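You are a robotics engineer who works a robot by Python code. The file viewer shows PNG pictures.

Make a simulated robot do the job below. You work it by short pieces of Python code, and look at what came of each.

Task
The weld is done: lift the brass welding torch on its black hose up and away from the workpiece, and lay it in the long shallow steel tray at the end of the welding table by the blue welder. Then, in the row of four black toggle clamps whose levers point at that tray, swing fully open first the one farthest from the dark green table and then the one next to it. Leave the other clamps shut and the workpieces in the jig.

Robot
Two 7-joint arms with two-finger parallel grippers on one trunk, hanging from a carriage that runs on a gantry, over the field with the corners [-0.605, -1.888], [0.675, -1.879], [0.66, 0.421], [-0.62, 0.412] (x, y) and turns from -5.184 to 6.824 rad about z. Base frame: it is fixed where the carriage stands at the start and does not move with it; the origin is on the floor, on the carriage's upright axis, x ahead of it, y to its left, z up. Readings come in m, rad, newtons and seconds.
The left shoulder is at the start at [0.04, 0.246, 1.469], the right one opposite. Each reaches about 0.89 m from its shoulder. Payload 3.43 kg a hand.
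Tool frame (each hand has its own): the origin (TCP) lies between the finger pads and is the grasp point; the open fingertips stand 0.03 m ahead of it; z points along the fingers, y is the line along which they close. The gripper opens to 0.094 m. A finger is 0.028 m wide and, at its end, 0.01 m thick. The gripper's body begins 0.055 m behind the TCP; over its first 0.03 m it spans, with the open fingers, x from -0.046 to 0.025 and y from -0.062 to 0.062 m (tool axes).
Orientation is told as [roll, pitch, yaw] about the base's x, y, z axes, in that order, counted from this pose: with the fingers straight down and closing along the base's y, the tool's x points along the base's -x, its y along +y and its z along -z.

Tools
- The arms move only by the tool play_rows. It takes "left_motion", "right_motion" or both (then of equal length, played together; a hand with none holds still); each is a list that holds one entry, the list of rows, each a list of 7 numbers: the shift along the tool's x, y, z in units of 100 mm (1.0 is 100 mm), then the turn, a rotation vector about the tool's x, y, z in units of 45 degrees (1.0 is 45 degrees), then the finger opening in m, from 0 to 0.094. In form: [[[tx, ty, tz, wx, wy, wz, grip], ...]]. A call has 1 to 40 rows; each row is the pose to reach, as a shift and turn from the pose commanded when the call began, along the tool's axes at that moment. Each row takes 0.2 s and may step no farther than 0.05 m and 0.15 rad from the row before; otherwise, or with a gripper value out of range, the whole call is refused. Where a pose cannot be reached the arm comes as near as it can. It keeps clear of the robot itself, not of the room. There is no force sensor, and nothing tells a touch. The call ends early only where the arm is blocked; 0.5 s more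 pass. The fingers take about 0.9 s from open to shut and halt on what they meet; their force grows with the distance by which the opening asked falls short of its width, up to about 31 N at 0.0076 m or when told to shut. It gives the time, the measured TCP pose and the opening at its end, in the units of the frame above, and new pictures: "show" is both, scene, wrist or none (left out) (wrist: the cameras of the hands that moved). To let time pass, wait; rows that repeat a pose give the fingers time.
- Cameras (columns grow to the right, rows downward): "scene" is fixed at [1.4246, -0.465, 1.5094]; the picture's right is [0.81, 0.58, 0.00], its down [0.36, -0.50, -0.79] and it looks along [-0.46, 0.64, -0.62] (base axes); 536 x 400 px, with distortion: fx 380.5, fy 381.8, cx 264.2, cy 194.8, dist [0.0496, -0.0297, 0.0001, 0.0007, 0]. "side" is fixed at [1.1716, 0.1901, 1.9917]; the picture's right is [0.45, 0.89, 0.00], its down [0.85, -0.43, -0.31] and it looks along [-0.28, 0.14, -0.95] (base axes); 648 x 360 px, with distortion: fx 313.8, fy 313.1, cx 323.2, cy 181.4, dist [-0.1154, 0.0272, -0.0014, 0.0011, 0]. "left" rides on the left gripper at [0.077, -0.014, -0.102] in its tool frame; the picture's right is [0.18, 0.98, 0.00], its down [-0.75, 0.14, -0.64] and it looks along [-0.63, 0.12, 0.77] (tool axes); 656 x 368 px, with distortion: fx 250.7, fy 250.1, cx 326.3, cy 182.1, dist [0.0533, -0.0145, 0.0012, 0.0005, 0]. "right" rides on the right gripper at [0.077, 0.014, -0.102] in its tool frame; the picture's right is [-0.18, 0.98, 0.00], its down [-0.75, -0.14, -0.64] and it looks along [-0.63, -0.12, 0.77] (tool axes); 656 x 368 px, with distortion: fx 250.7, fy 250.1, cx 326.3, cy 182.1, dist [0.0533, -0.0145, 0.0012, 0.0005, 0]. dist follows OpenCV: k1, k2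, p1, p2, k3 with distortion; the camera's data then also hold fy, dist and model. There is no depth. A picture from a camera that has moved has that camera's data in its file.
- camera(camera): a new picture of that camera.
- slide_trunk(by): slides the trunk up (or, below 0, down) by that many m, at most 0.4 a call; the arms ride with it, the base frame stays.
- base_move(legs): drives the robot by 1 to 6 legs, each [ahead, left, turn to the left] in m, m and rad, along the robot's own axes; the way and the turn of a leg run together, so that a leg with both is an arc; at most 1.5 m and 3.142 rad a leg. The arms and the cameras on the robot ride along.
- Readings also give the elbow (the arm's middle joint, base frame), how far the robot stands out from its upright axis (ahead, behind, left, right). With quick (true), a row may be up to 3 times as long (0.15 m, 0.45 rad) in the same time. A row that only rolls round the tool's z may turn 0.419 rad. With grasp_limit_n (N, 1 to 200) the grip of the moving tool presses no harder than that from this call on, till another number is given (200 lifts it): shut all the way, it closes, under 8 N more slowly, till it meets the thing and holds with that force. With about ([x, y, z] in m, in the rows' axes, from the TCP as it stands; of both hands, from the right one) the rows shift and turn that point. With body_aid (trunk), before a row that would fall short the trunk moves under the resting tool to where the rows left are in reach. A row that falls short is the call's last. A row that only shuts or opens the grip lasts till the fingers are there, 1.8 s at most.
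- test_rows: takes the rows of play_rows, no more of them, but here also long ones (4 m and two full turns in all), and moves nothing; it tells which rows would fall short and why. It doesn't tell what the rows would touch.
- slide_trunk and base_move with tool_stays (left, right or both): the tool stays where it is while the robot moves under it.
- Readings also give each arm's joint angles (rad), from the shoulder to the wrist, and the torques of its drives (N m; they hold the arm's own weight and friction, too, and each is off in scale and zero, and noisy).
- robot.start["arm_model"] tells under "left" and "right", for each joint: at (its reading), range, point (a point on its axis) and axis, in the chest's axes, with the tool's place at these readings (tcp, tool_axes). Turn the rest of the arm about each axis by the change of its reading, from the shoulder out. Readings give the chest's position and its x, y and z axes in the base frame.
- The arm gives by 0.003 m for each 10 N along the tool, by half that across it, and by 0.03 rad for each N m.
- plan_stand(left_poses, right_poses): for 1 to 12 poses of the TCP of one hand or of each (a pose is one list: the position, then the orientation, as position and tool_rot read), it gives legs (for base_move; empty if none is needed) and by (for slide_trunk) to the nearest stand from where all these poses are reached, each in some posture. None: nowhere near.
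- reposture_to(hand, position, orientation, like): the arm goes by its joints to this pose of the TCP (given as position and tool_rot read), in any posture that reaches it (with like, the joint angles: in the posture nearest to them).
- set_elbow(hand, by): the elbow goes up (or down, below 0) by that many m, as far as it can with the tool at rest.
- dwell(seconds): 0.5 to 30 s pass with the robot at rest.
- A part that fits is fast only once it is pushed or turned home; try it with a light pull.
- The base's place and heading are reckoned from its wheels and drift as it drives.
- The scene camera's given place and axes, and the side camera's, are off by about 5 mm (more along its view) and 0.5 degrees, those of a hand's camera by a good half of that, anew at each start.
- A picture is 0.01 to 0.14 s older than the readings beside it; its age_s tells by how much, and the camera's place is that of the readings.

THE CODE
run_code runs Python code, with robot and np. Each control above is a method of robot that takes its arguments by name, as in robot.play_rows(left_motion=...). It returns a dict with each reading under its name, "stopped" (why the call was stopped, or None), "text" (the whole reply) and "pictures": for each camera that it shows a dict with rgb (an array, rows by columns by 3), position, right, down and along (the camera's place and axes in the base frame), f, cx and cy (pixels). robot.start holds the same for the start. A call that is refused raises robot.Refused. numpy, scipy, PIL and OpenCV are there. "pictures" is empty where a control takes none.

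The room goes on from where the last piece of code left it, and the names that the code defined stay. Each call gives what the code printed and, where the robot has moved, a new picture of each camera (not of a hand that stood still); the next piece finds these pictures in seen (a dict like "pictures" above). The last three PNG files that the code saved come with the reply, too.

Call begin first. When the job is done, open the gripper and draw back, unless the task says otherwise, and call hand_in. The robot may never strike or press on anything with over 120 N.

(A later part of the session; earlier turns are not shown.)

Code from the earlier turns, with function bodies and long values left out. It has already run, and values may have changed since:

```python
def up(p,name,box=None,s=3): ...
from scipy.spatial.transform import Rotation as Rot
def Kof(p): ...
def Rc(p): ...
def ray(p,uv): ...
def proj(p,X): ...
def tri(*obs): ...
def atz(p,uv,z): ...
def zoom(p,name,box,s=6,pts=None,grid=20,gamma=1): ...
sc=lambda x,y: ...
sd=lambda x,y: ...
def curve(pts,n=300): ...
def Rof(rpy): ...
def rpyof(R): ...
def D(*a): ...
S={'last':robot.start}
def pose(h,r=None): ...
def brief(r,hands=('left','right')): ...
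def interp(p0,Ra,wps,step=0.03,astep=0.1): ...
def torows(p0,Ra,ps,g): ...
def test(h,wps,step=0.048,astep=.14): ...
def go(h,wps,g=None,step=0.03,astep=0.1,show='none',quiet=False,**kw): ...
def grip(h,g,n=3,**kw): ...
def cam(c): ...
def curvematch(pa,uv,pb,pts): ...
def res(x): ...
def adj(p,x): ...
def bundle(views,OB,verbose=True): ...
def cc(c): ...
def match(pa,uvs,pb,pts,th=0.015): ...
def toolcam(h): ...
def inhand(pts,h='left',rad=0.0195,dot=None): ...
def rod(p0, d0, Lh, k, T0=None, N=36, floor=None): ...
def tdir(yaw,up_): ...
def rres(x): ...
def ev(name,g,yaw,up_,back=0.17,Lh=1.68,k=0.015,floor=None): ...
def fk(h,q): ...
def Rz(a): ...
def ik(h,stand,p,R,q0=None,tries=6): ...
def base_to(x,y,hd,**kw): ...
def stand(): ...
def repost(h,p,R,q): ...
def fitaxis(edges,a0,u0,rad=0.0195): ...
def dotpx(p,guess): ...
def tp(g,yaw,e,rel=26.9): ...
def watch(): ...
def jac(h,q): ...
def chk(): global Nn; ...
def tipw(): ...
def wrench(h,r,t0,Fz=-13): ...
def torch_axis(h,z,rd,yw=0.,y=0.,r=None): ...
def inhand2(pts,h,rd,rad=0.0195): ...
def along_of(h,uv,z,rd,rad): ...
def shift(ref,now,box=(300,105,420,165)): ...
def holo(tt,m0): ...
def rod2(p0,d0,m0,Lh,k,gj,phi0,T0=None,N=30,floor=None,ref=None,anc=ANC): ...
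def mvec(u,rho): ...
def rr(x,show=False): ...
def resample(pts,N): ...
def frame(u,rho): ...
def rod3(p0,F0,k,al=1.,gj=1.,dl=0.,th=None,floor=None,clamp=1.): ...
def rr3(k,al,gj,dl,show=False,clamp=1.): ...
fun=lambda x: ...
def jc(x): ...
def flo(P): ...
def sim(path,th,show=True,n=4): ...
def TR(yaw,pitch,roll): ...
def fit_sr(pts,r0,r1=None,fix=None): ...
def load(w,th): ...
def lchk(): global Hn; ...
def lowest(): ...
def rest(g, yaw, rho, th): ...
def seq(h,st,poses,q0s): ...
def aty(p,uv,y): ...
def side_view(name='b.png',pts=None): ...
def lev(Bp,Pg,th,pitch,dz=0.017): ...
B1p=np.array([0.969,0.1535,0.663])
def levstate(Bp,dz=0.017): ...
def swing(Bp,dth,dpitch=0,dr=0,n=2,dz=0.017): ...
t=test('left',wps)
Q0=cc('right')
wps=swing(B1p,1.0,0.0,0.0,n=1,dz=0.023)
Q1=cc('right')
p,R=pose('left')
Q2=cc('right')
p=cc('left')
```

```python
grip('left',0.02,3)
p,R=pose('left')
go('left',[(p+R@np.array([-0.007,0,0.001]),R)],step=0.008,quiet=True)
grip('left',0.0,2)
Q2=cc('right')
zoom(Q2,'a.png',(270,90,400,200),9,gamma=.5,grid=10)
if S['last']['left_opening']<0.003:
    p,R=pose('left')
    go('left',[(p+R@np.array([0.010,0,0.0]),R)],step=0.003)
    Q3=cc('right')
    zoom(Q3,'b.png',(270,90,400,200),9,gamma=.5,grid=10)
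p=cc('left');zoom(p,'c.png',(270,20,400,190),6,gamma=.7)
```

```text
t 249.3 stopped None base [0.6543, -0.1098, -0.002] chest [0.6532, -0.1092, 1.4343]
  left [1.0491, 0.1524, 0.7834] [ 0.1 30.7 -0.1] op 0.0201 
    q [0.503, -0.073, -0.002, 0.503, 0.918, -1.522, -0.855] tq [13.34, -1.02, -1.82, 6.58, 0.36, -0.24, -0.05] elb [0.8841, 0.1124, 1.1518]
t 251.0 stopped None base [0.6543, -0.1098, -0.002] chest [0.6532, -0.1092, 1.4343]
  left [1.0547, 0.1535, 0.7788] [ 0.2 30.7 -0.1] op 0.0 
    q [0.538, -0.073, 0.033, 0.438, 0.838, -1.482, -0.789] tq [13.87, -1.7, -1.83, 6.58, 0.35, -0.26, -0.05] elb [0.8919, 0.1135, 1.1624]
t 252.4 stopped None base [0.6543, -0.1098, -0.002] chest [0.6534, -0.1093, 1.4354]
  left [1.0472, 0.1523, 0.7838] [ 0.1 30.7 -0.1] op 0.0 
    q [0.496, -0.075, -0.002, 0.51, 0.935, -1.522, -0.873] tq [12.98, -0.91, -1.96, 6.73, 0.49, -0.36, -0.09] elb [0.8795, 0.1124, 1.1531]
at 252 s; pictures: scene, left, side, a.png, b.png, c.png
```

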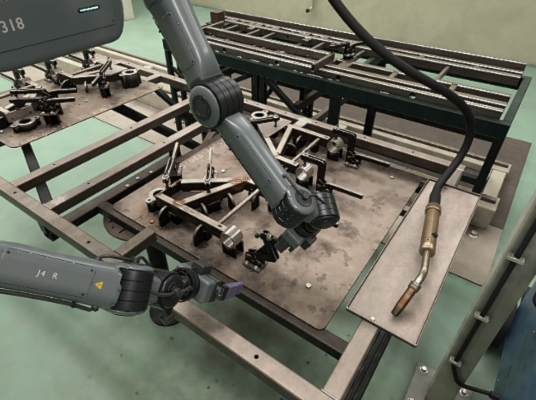

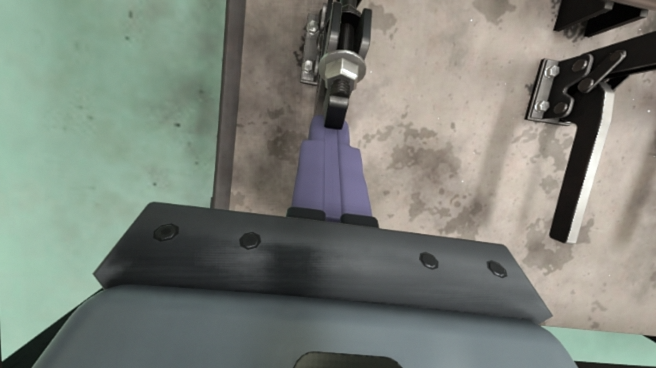

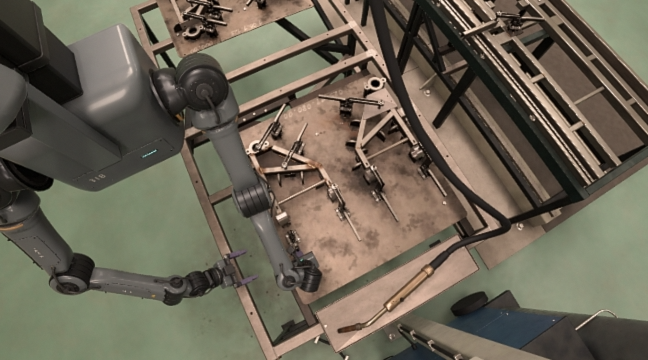

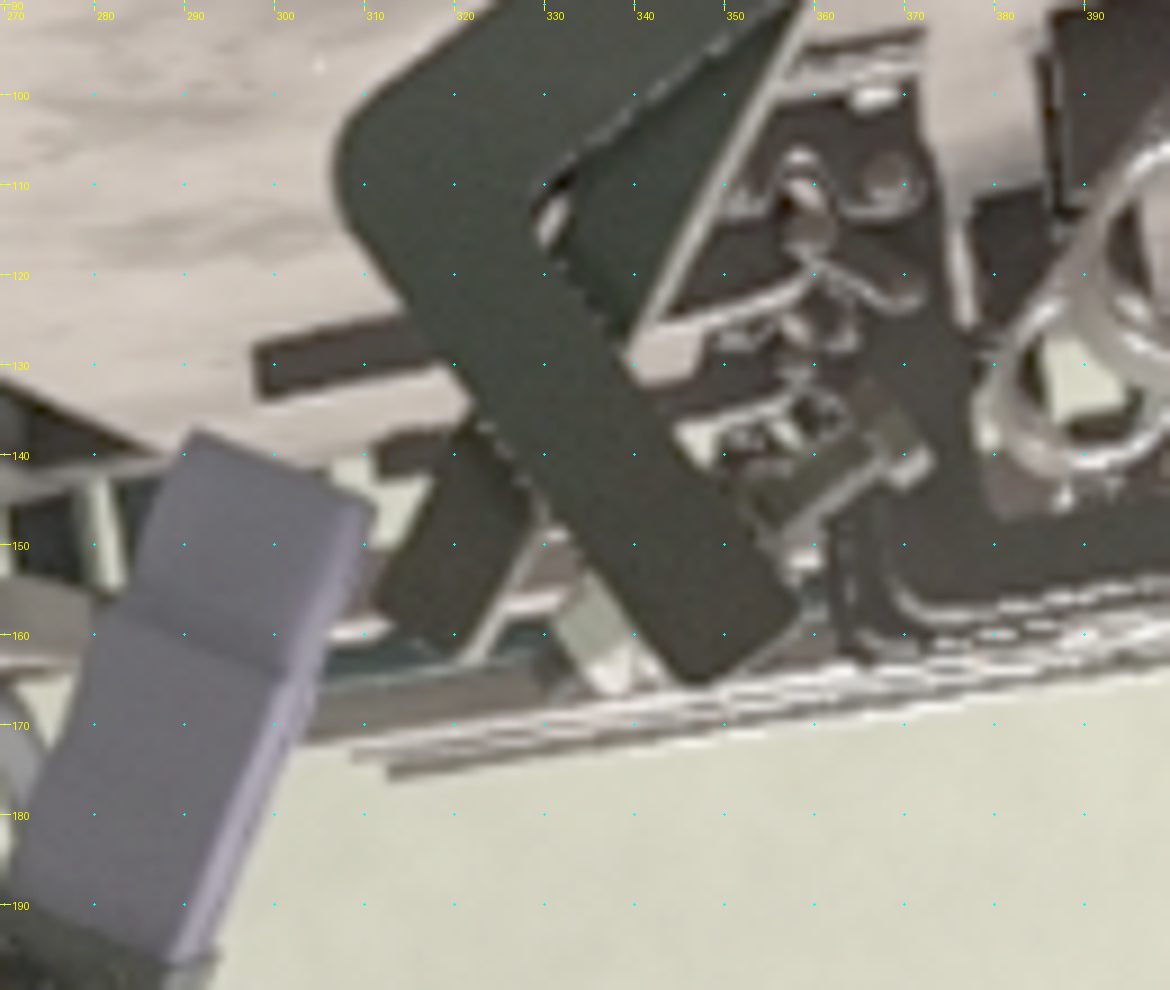

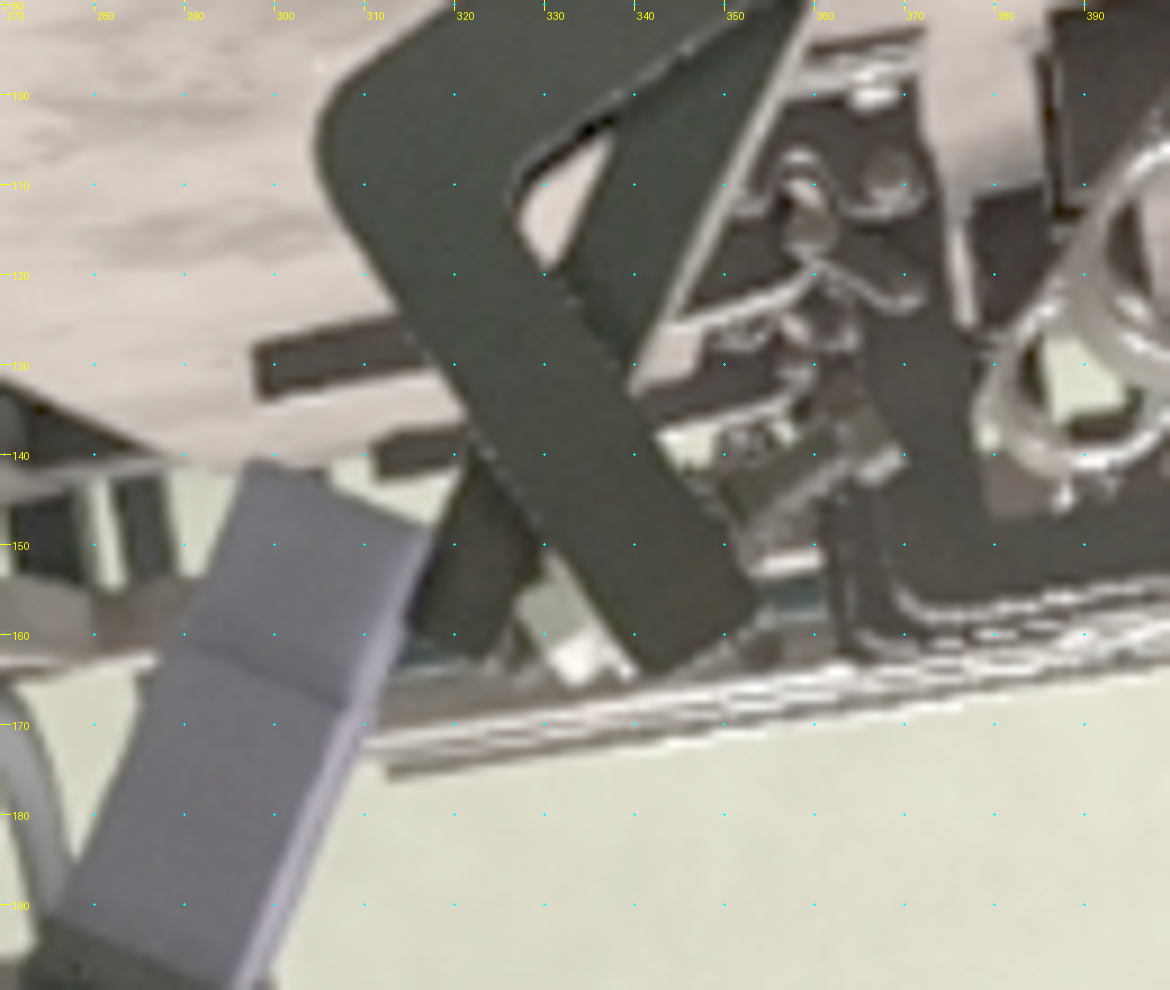

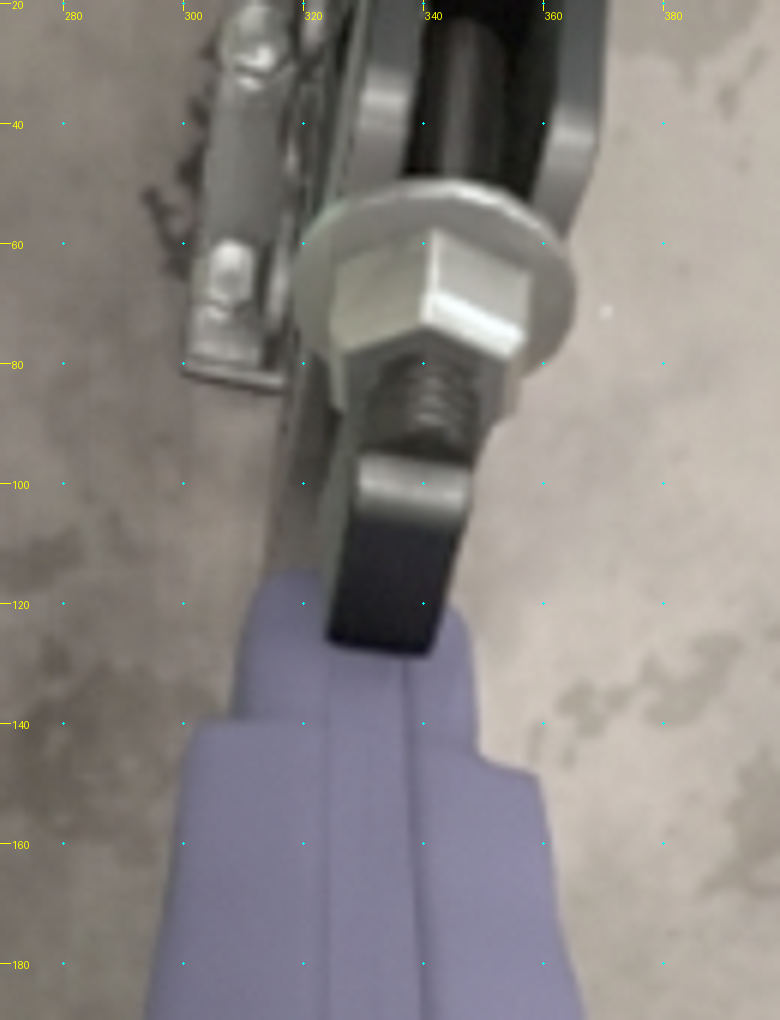

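```python
p,R=pose('left')
go('left',[(p+R@np.array([0.004,0,0.0]),R)],step=0.002)
Q4=cc('right')
zoom(Q4,'b.png',(270,90,400,200),9,gamma=.5,grid=10)
p=cc('left');zoom(p,'c.png',(270,20,400,190),6,gamma=.7)
```

```text
t 253.7 stopped None base [0.6543, -0.1098, -0.002] chest [0.6536, -0.1092, 1.4354]
  left [1.0436, 0.1544, 0.7865] [ 0.2 30.7 -0.1] op 0.0 
    q [0.48, -0.073, -0.019, 0.538, 0.969, -1.539, -0.899] tq [12.3, -3.2, -1.81, 6.4, 0.4, -0.5, -0.04] elb [0.874, 0.109, 1.1517]
at 254 s; pictures: scene, side, b.png, c.png
```

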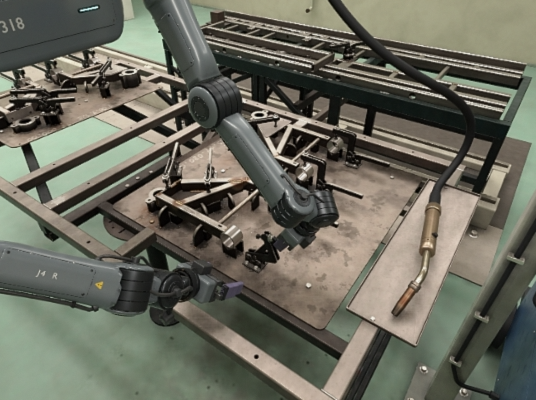

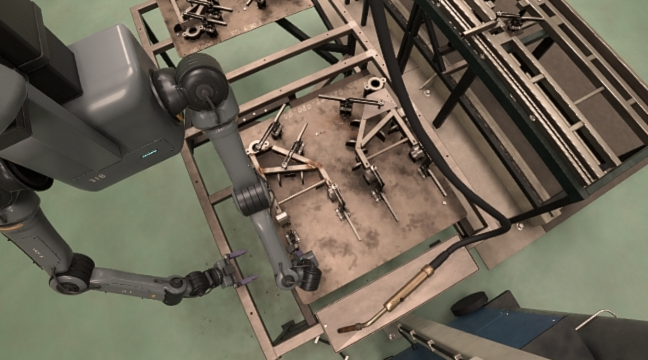

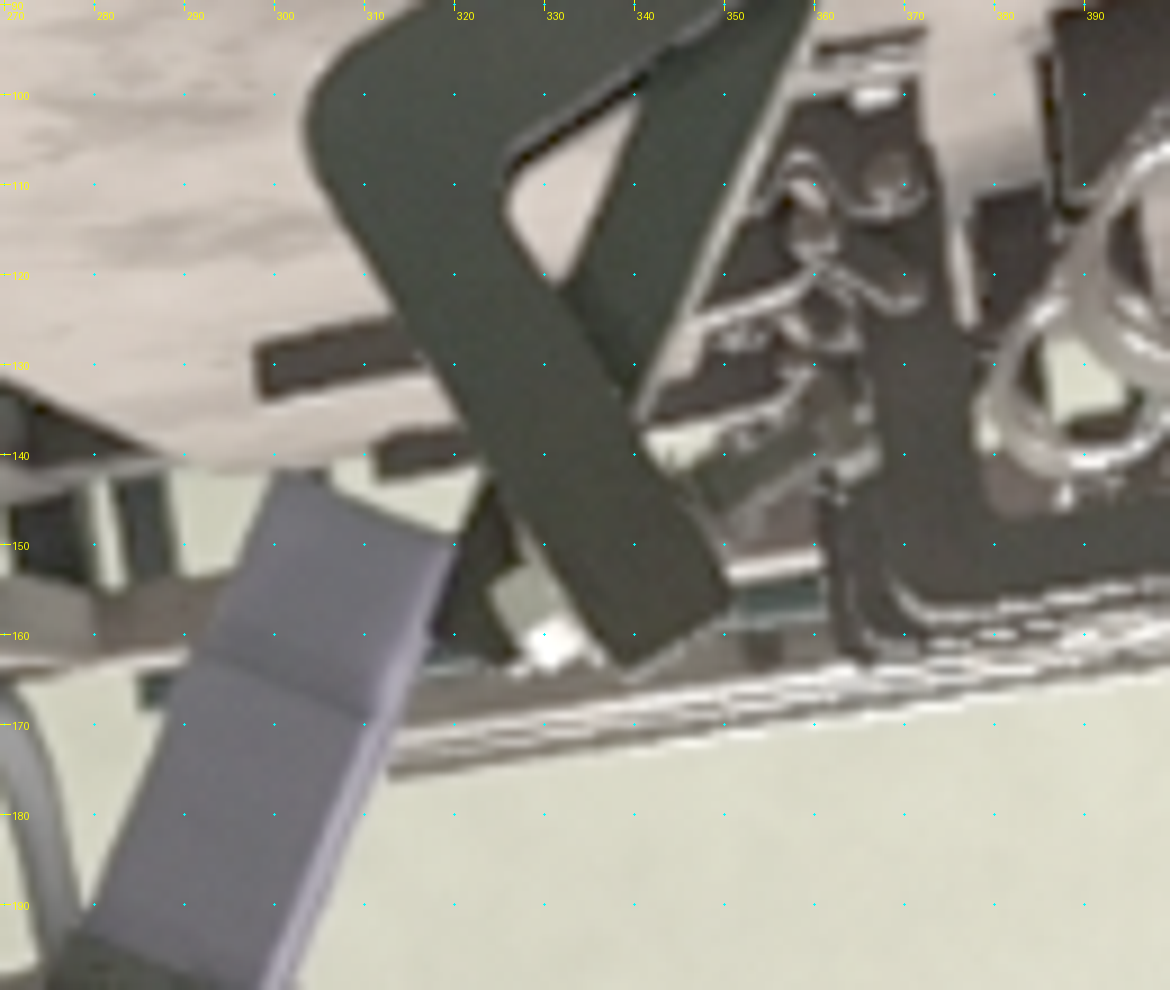

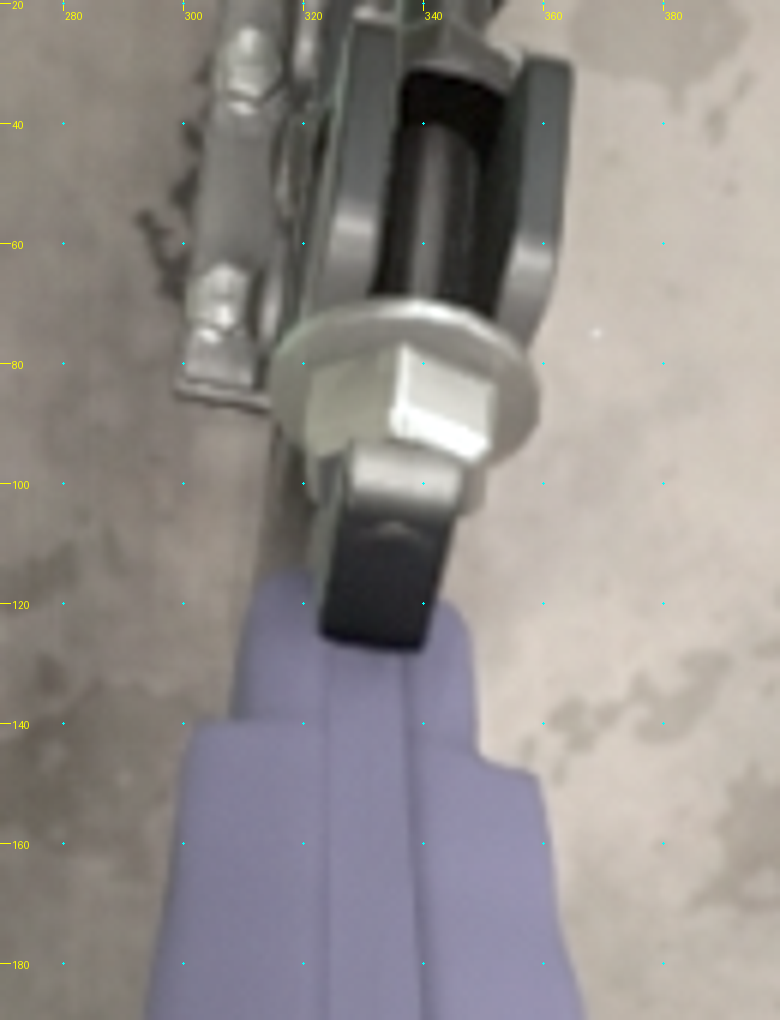

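```python
p,R=pose('left')
go('left',[(p+R@np.array([-0.012,0,-0.004]),R),(p+R@np.array([-0.012,0,-0.035]),R)],step=0.015)
Q5=cc('right')
zoom(Q5,'b.png',(280,30,410,180),8,gamma=.5,grid=10)
for n,uv,y in [('B',(345,60),0.1405),('A',(377,58.5),0.1405),('end outer',(339,164),0.1425),('end inner',(351,156),0.1425),('corner',(303.5,103),0.1425),('edge',(312,121),0.1425),('edge2',(333,157),0.1425),('tip low',(317,160),0.1485),('lever up1',(341,134),0.1485),('lever up2',(358,92),0.1485),('foot',(363,136),0.1535)]:
    print(n,aty(Q5,uv,y).round(4))
p=cc('left');zoom(p,'c.png',(250,0,420,190),5,gamma=.7)
print([ (j['range']) for j in robot.start['arm_model']['left']['joints']] if 'joints' in robot.start['arm_model']['left'] else robot.start['arm_model']['left'].keys())
```

```text
t 254.9 stopped None base [0.6543, -0.1098, -0.002] chest [0.6534, -0.1093, 1.4354]
  left [1.0702, 0.1524, 0.8093] [ 0.2 30.7 -0.1] op 0.0 
    q [0.548, -0.063, -0.059, 0.501, 0.974, -1.595, -0.892] tq [14.65, -1.52, -1.71, 6.5, 0.28, -0.21, 0.0] elb [0.8946, 0.1129, 1.1652]
B [0.9684 0.1405 0.6638]
A [0.9301 0.1405 0.6698]
end outer [0.994  0.1425 0.7897]
end inner [0.9774 0.1425 0.7819]
corner [1.028  0.1425 0.7055]
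edge [1.0205 0.1425 0.7299]
edge2 [1.0003 0.1425 0.7797]
tip low [1.0223 0.1485 0.78  ]
lever up1 [0.9863 0.1485 0.7514]
lever up2 [0.9575 0.1485 0.7025]
foot [0.9586 0.1535 0.7579]
dict_keys(['at', 'range', 'point', 'axis', 'slides', 'tcp', 'tool_axes'])
at 255 s; pictures: scene, left, side, b.png, c.png
```

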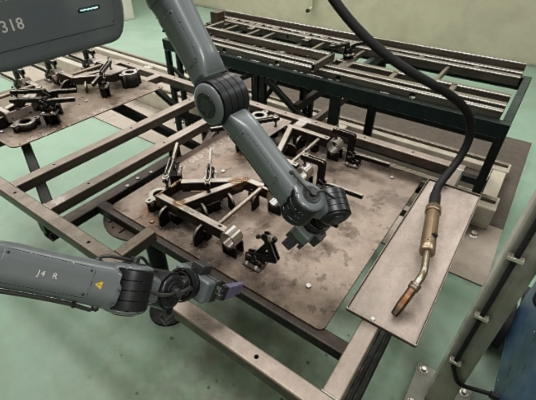

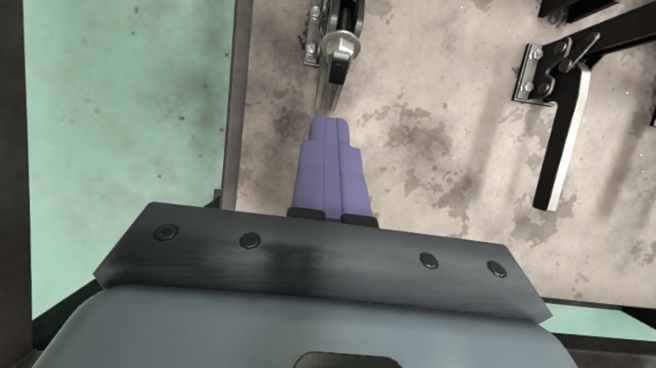

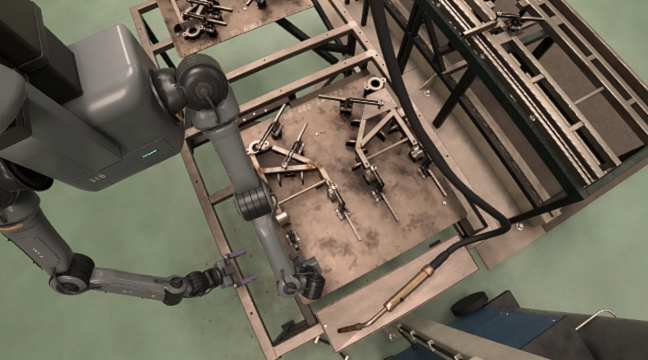

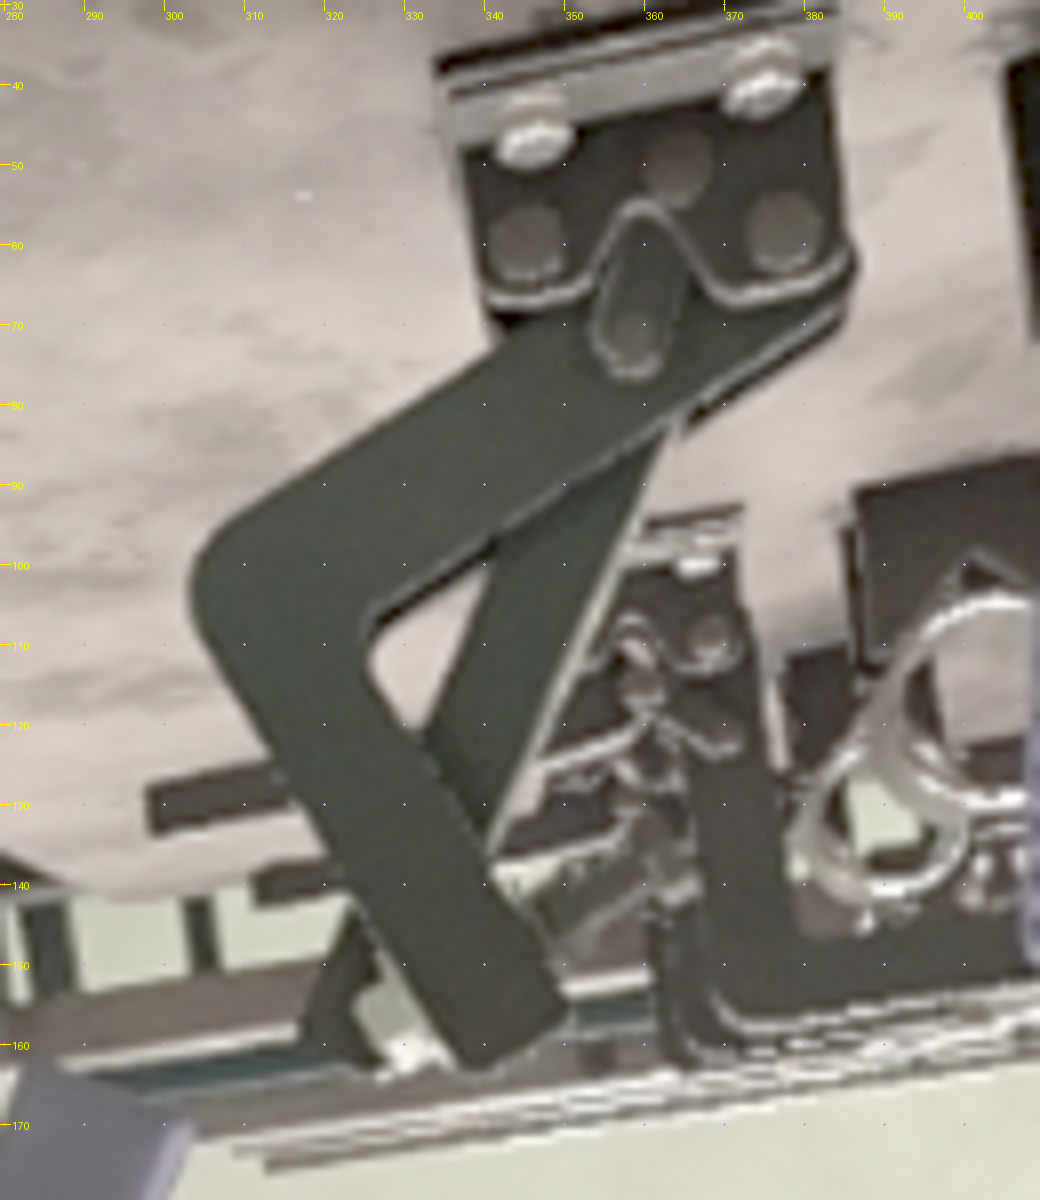

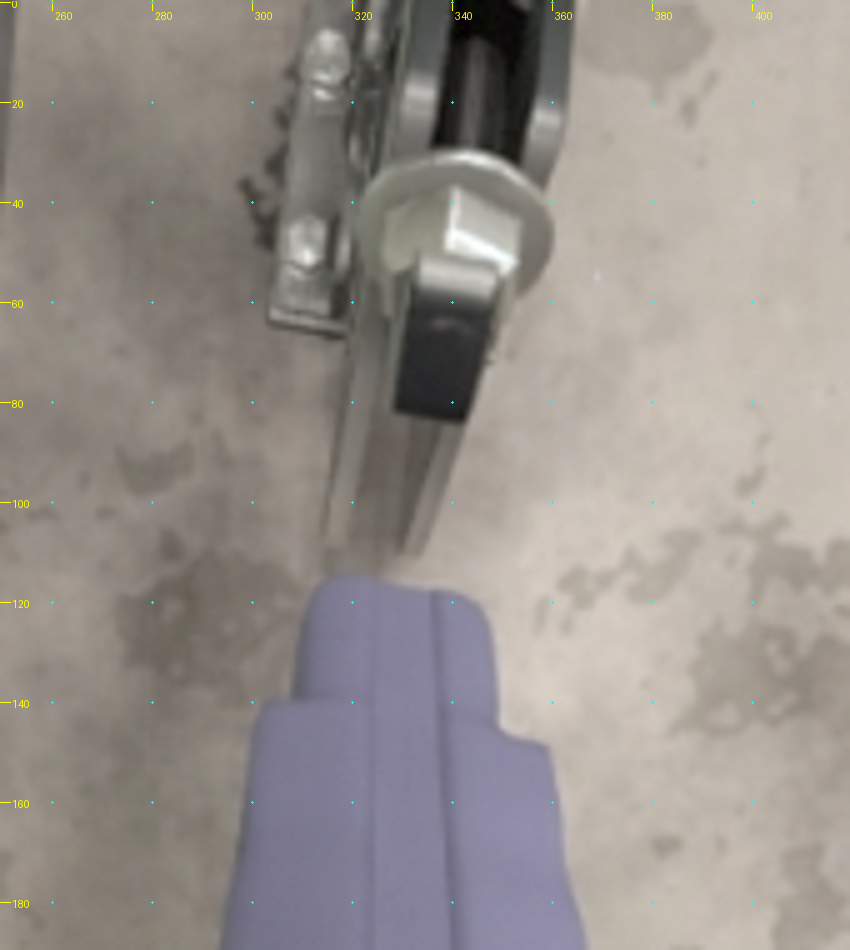

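```python
A1p=np.array([0.9305,0.153,0.670])
Pa=np.array([0.988,0.153,0.778]);Ra=D(0,8,0)
pa=Pa-0.02*Ra[:,2]
wps=[(np.array([1.05,0.153,0.85]),D(0,22,0)),(np.array([0.998,0.153,0.85]),Ra)]
t=test('left',wps+[(pa,Ra)])
if 'every row' in t['text']:
    go('left',wps,g=0.045,step=0.02,astep=0.08)
    p=cc('left');zoom(p,'a.png',(250,40,420,230),5,gamma=.7,pts=[Pa,[0.9857,0.153,0.786]])
    go('left',[(pa,Ra)],step=0.015)
    side_view('b.png')
    p=cc('left');zoom(p,'c.png',(250,40,420,230),5,gamma=.7,pts=[Pa,[0.9857,0.153,0.786]])
```

```text
every row is in reach
t 258.4 stopped None base [0.6543, -0.1098, -0.002] chest [0.6536, -0.1093, 1.435]
  left [0.9983, 0.1533, 0.8501] [0.2 8.  0.1] op 0.0443 
    q [-0.141, -0.03, 0.159, 1.641, -0.48, -1.641, 0.321] tq [4.81, -0.2, -1.48, 8.47, 0.07, -0.01, 0.01] elb [0.6759, 0.1333, 1.0944]
t 259.7 stopped None base [0.6543, -0.1098, -0.002] chest [0.6535, -0.1094, 1.435]
  left [0.9913, 0.1525, 0.7967] [-0.2  7.8  0.1] op 0.0443 
    q [-0.124, 0.051, 0.093, 1.466, -0.541, -1.471, 0.445] tq [4.9, 0.69, -0.63, 8.6, -0.04, -0.14, -0.08] elb [0.6834, 0.1593, 1.0955]
at 260 s; pictures: scene, left, side, a.png, b.png, c.png
```

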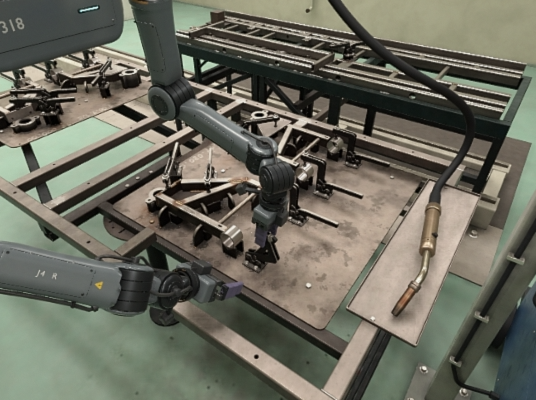

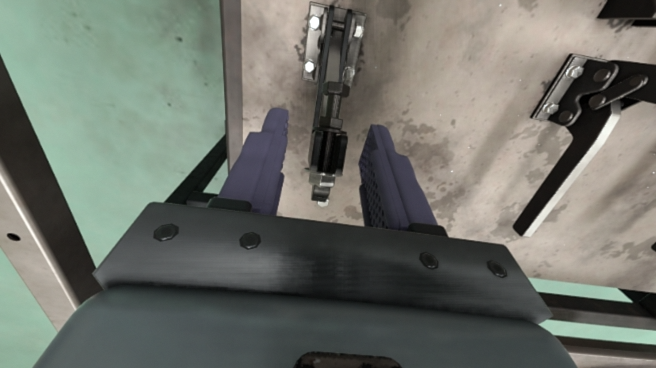

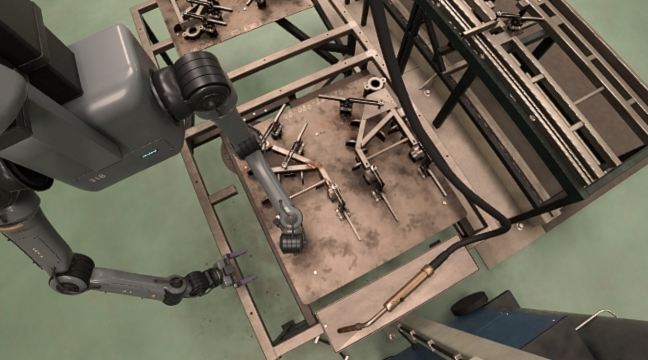

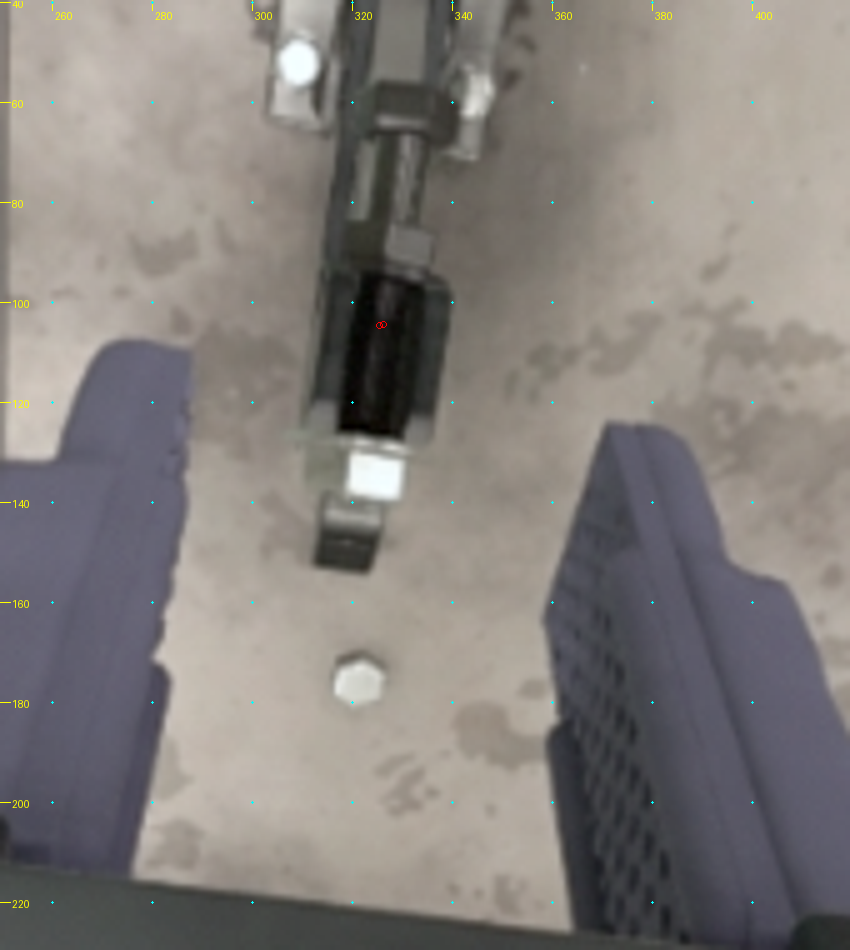

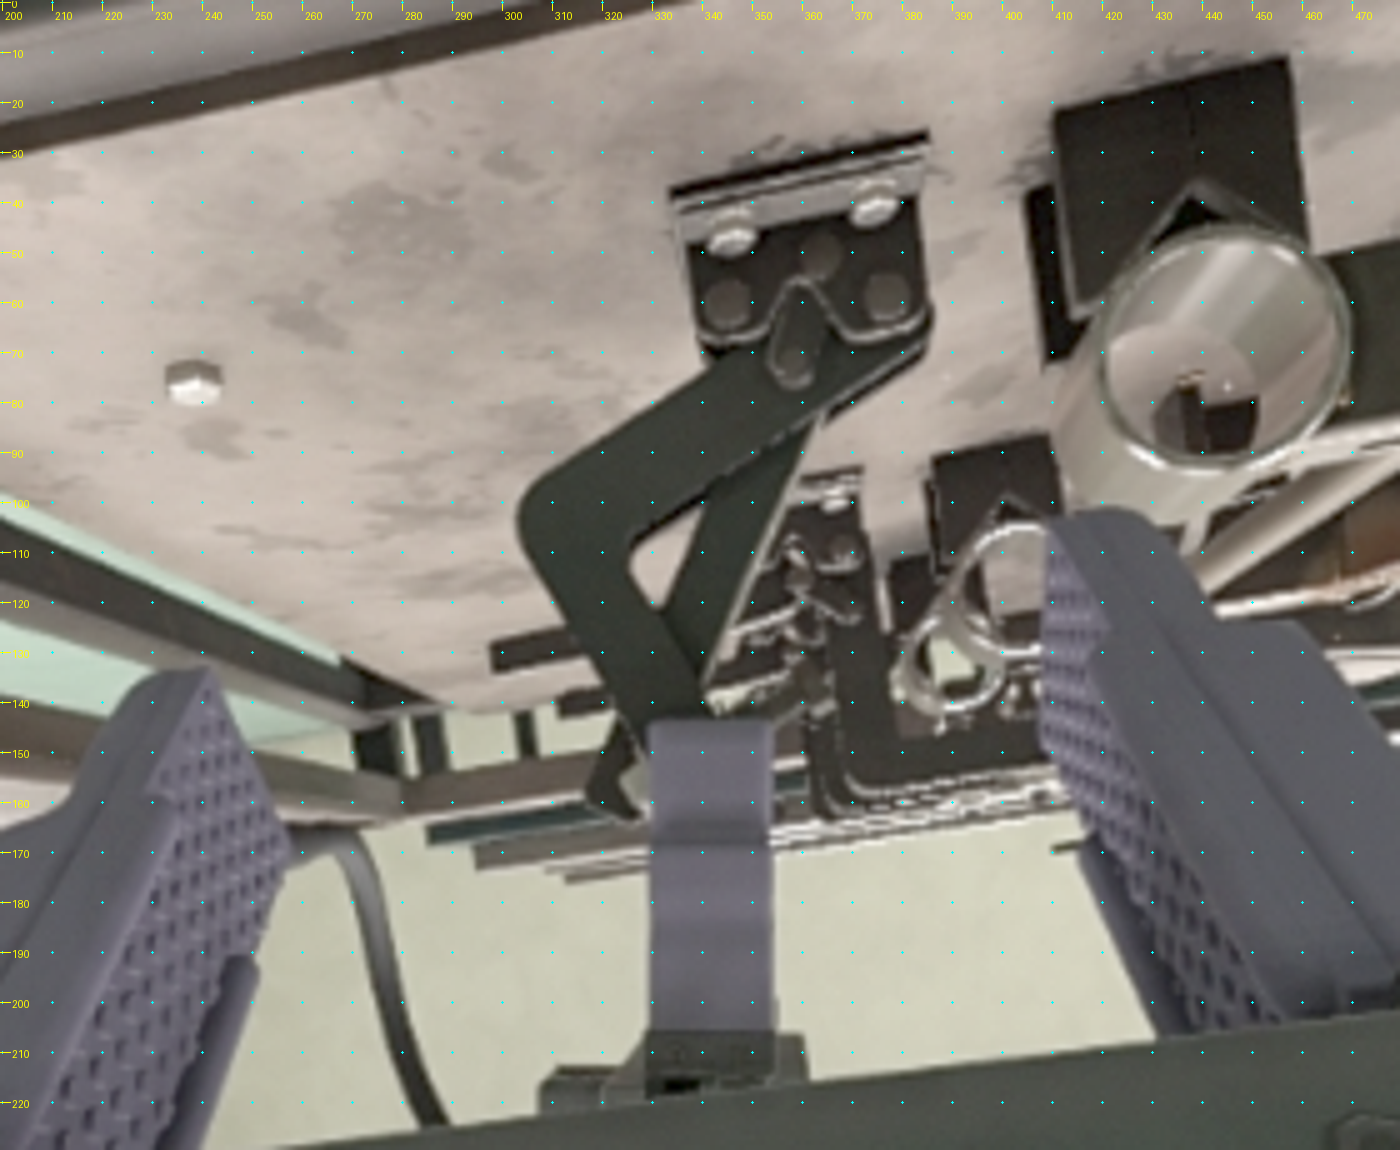

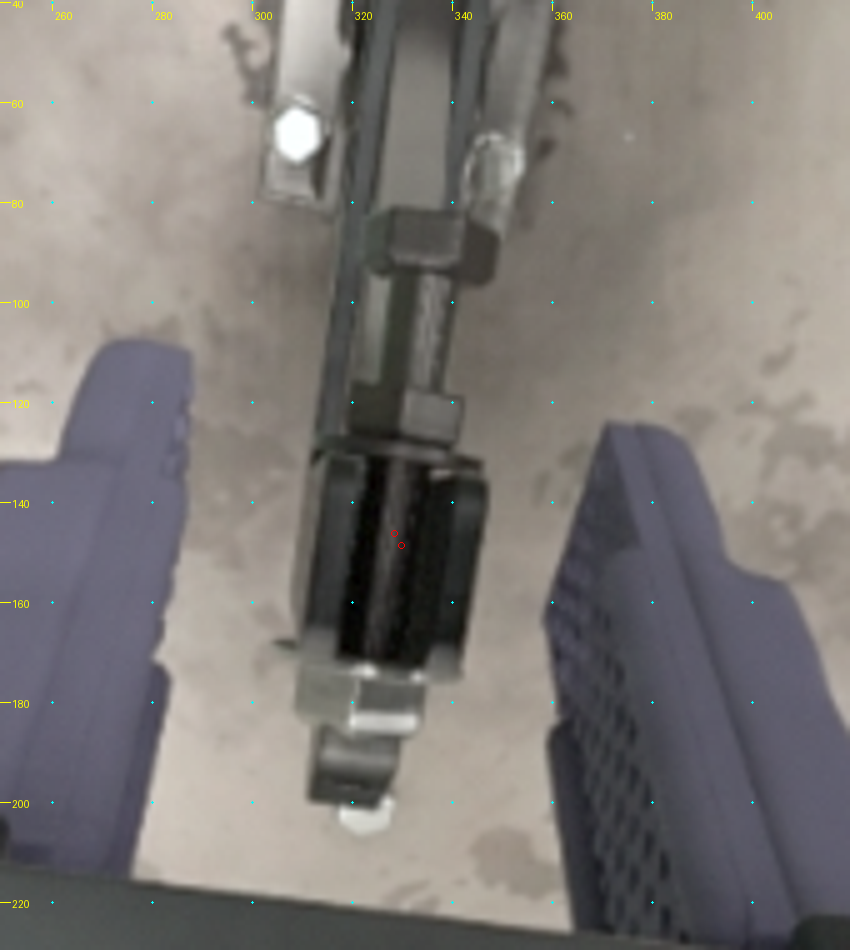

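```python
grip('left',0.0,2)
R0q=cc('right')
def armswing(Ap,dphi,n=3,follow=1.0,dz=0.02):
    p,R=pose('left');P=p+dz*R[:,2];w=[]
    for k in range(1,n+1):
        Q=Rot.from_euler('y',dphi*k/n,degrees=True)
        Rk=Rot.from_euler('y',follow*dphi*k/n,degrees=True).as_matrix()@R
        w.append((Ap+Q.apply(P-Ap)-dz*Rk[:,2],Rk))
    return w
wps=armswing(A1p,3,3)
go('left',wps,step=0.004,astep=0.03);print('target',wps[-1][0])
R1q=cc('right')
zoom(R0q,'a.png',(280,30,410,180),7,gamma=.5,grid=10)
zoom(R1q,'b.png',(280,30,410,180),7,gamma=.5,grid=10)
```

```text
t 260.8 stopped None base [0.6543, -0.1098, -0.002] chest [0.6535, -0.109, 1.435]
  left [0.992, 0.1535, 0.7987] [-0.1  7.8  0.2] op 0.0174 
    q [-0.124, 0.051, 0.093, 1.464, -0.539, -1.47, 0.445] tq [5.52, 0.4, -1.83, 8.51, -0.12, 0.09, 0.0] elb [0.6834, 0.1593, 1.0955]
t 261.8 stopped None base [0.6543, -0.1098, -0.002] chest [0.6535, -0.109, 1.435]
  left [0.9981, 0.153, 0.7944] [-0.1 10.9  0.2] op 0.0174 
    q [-0.073, 0.04, 0.103, 1.4, -0.538, -1.511, 0.433] tq [6.67, -0.26, -1.86, 8.35, -0.12, 0.01, -0.02] elb [0.6987, 0.1565, 1.0934]
target [0.9987 0.1535 0.7953]
at 262 s; pictures: scene, left, side, a.png, b.png
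```

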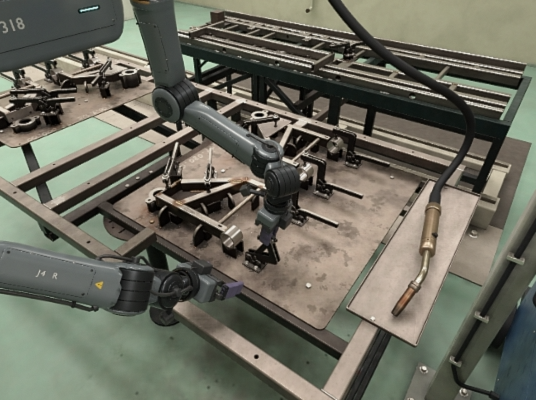

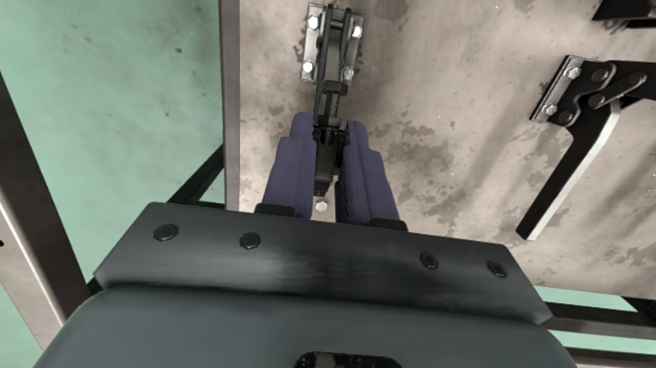

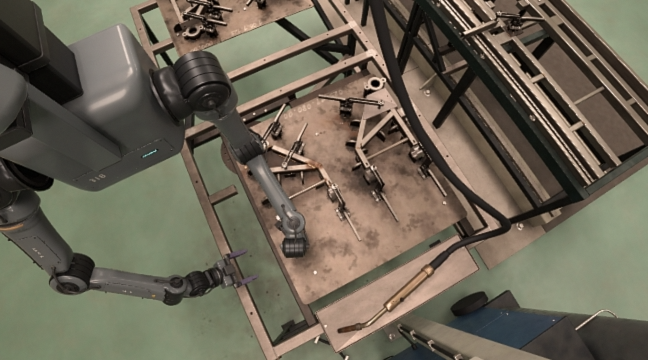

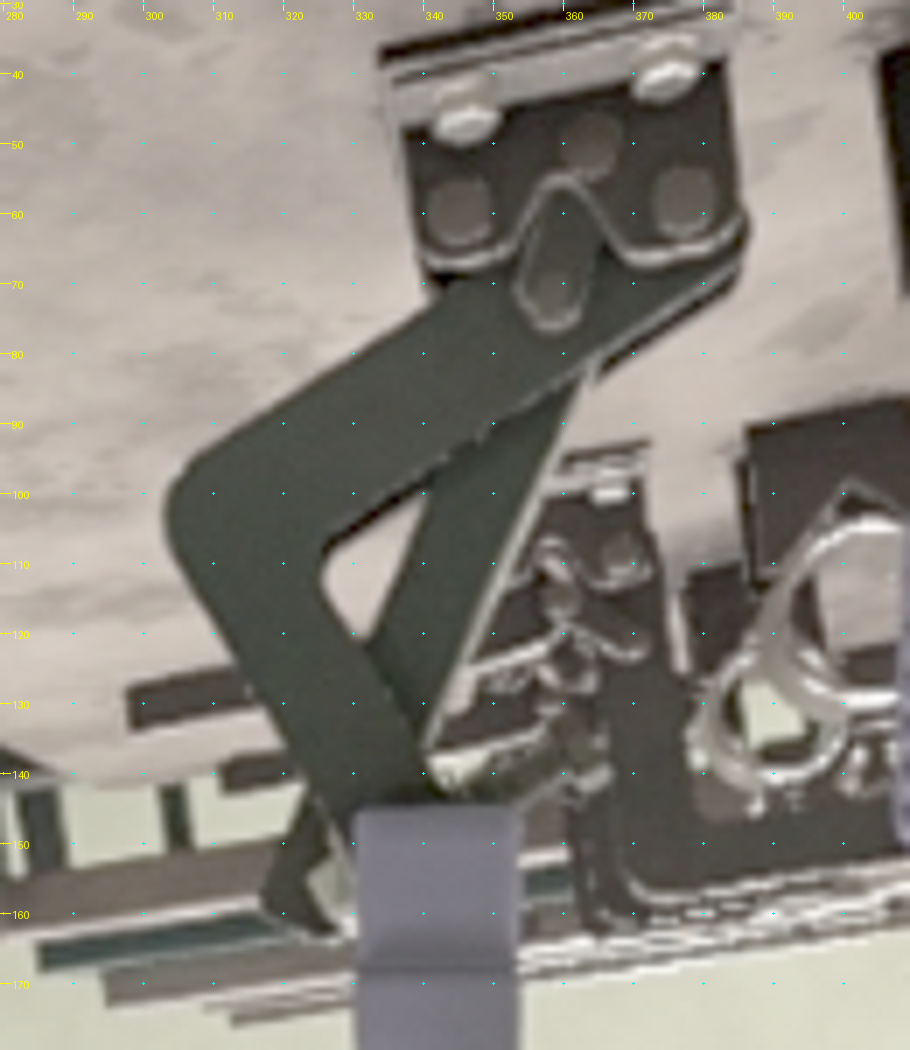

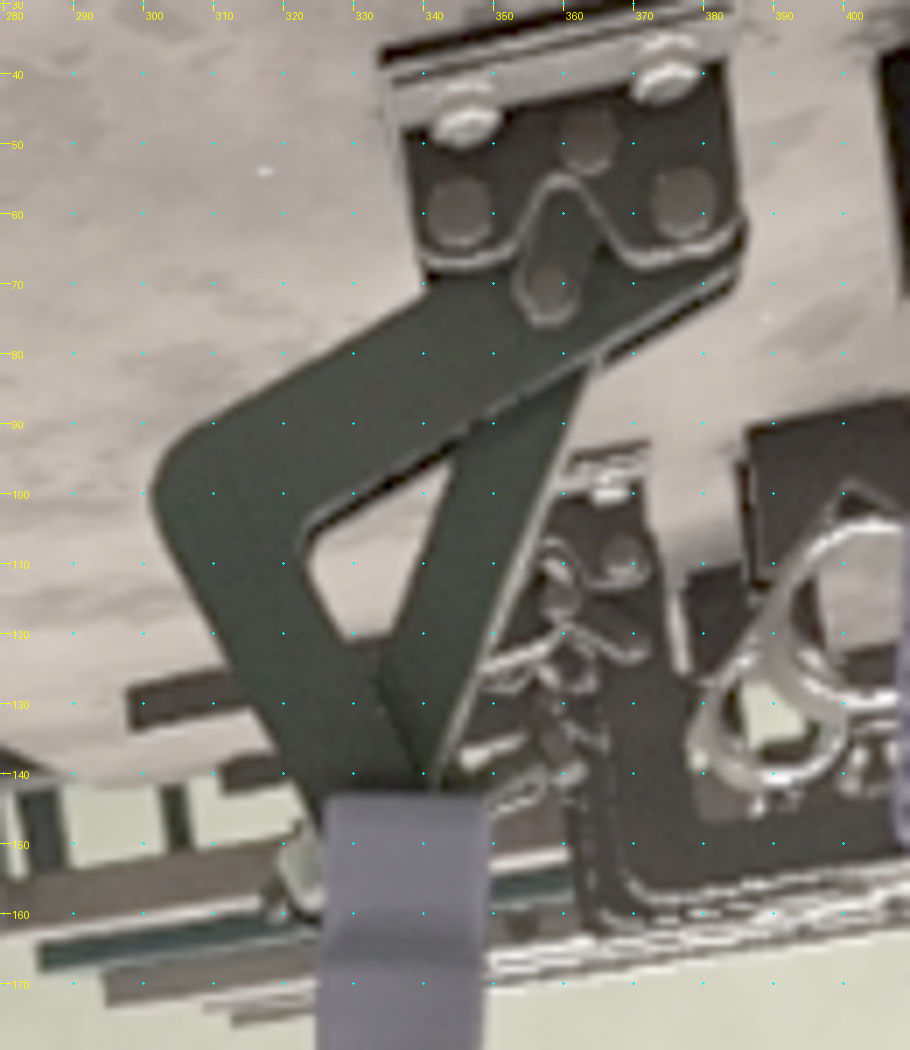

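```python
wps=armswing(A1p,4,4)
go('left',wps,step=0.004,astep=0.03);print('target',wps[-1][0])
R2q=cc('right')
zoom(R2q,'b.png',(280,30,410,180),7,gamma=.5,grid=10)
p=cc('left');zoom(p,'c.png',(250,0,420,230),4,gamma=.7)
```

```text
t 262.8 stopped None base [0.6542, -0.1098, -0.002] chest [0.6531, -0.1088, 1.435]
  left [1.005, 0.1528, 0.7889] [-0.1 14.7  0.4] op 0.0174 
    q [-0.005, 0.033, 0.11, 1.307, -0.531, -1.557, 0.421] tq [8.14, -1.83, -1.92, 8.44, -0.15, 0.34, -0.02] elb [0.7227, 0.1533, 1.0956]
target [1.0066 0.153  0.7894]
at 263 s; pictures: scene, left, side, b.png, c.png
```

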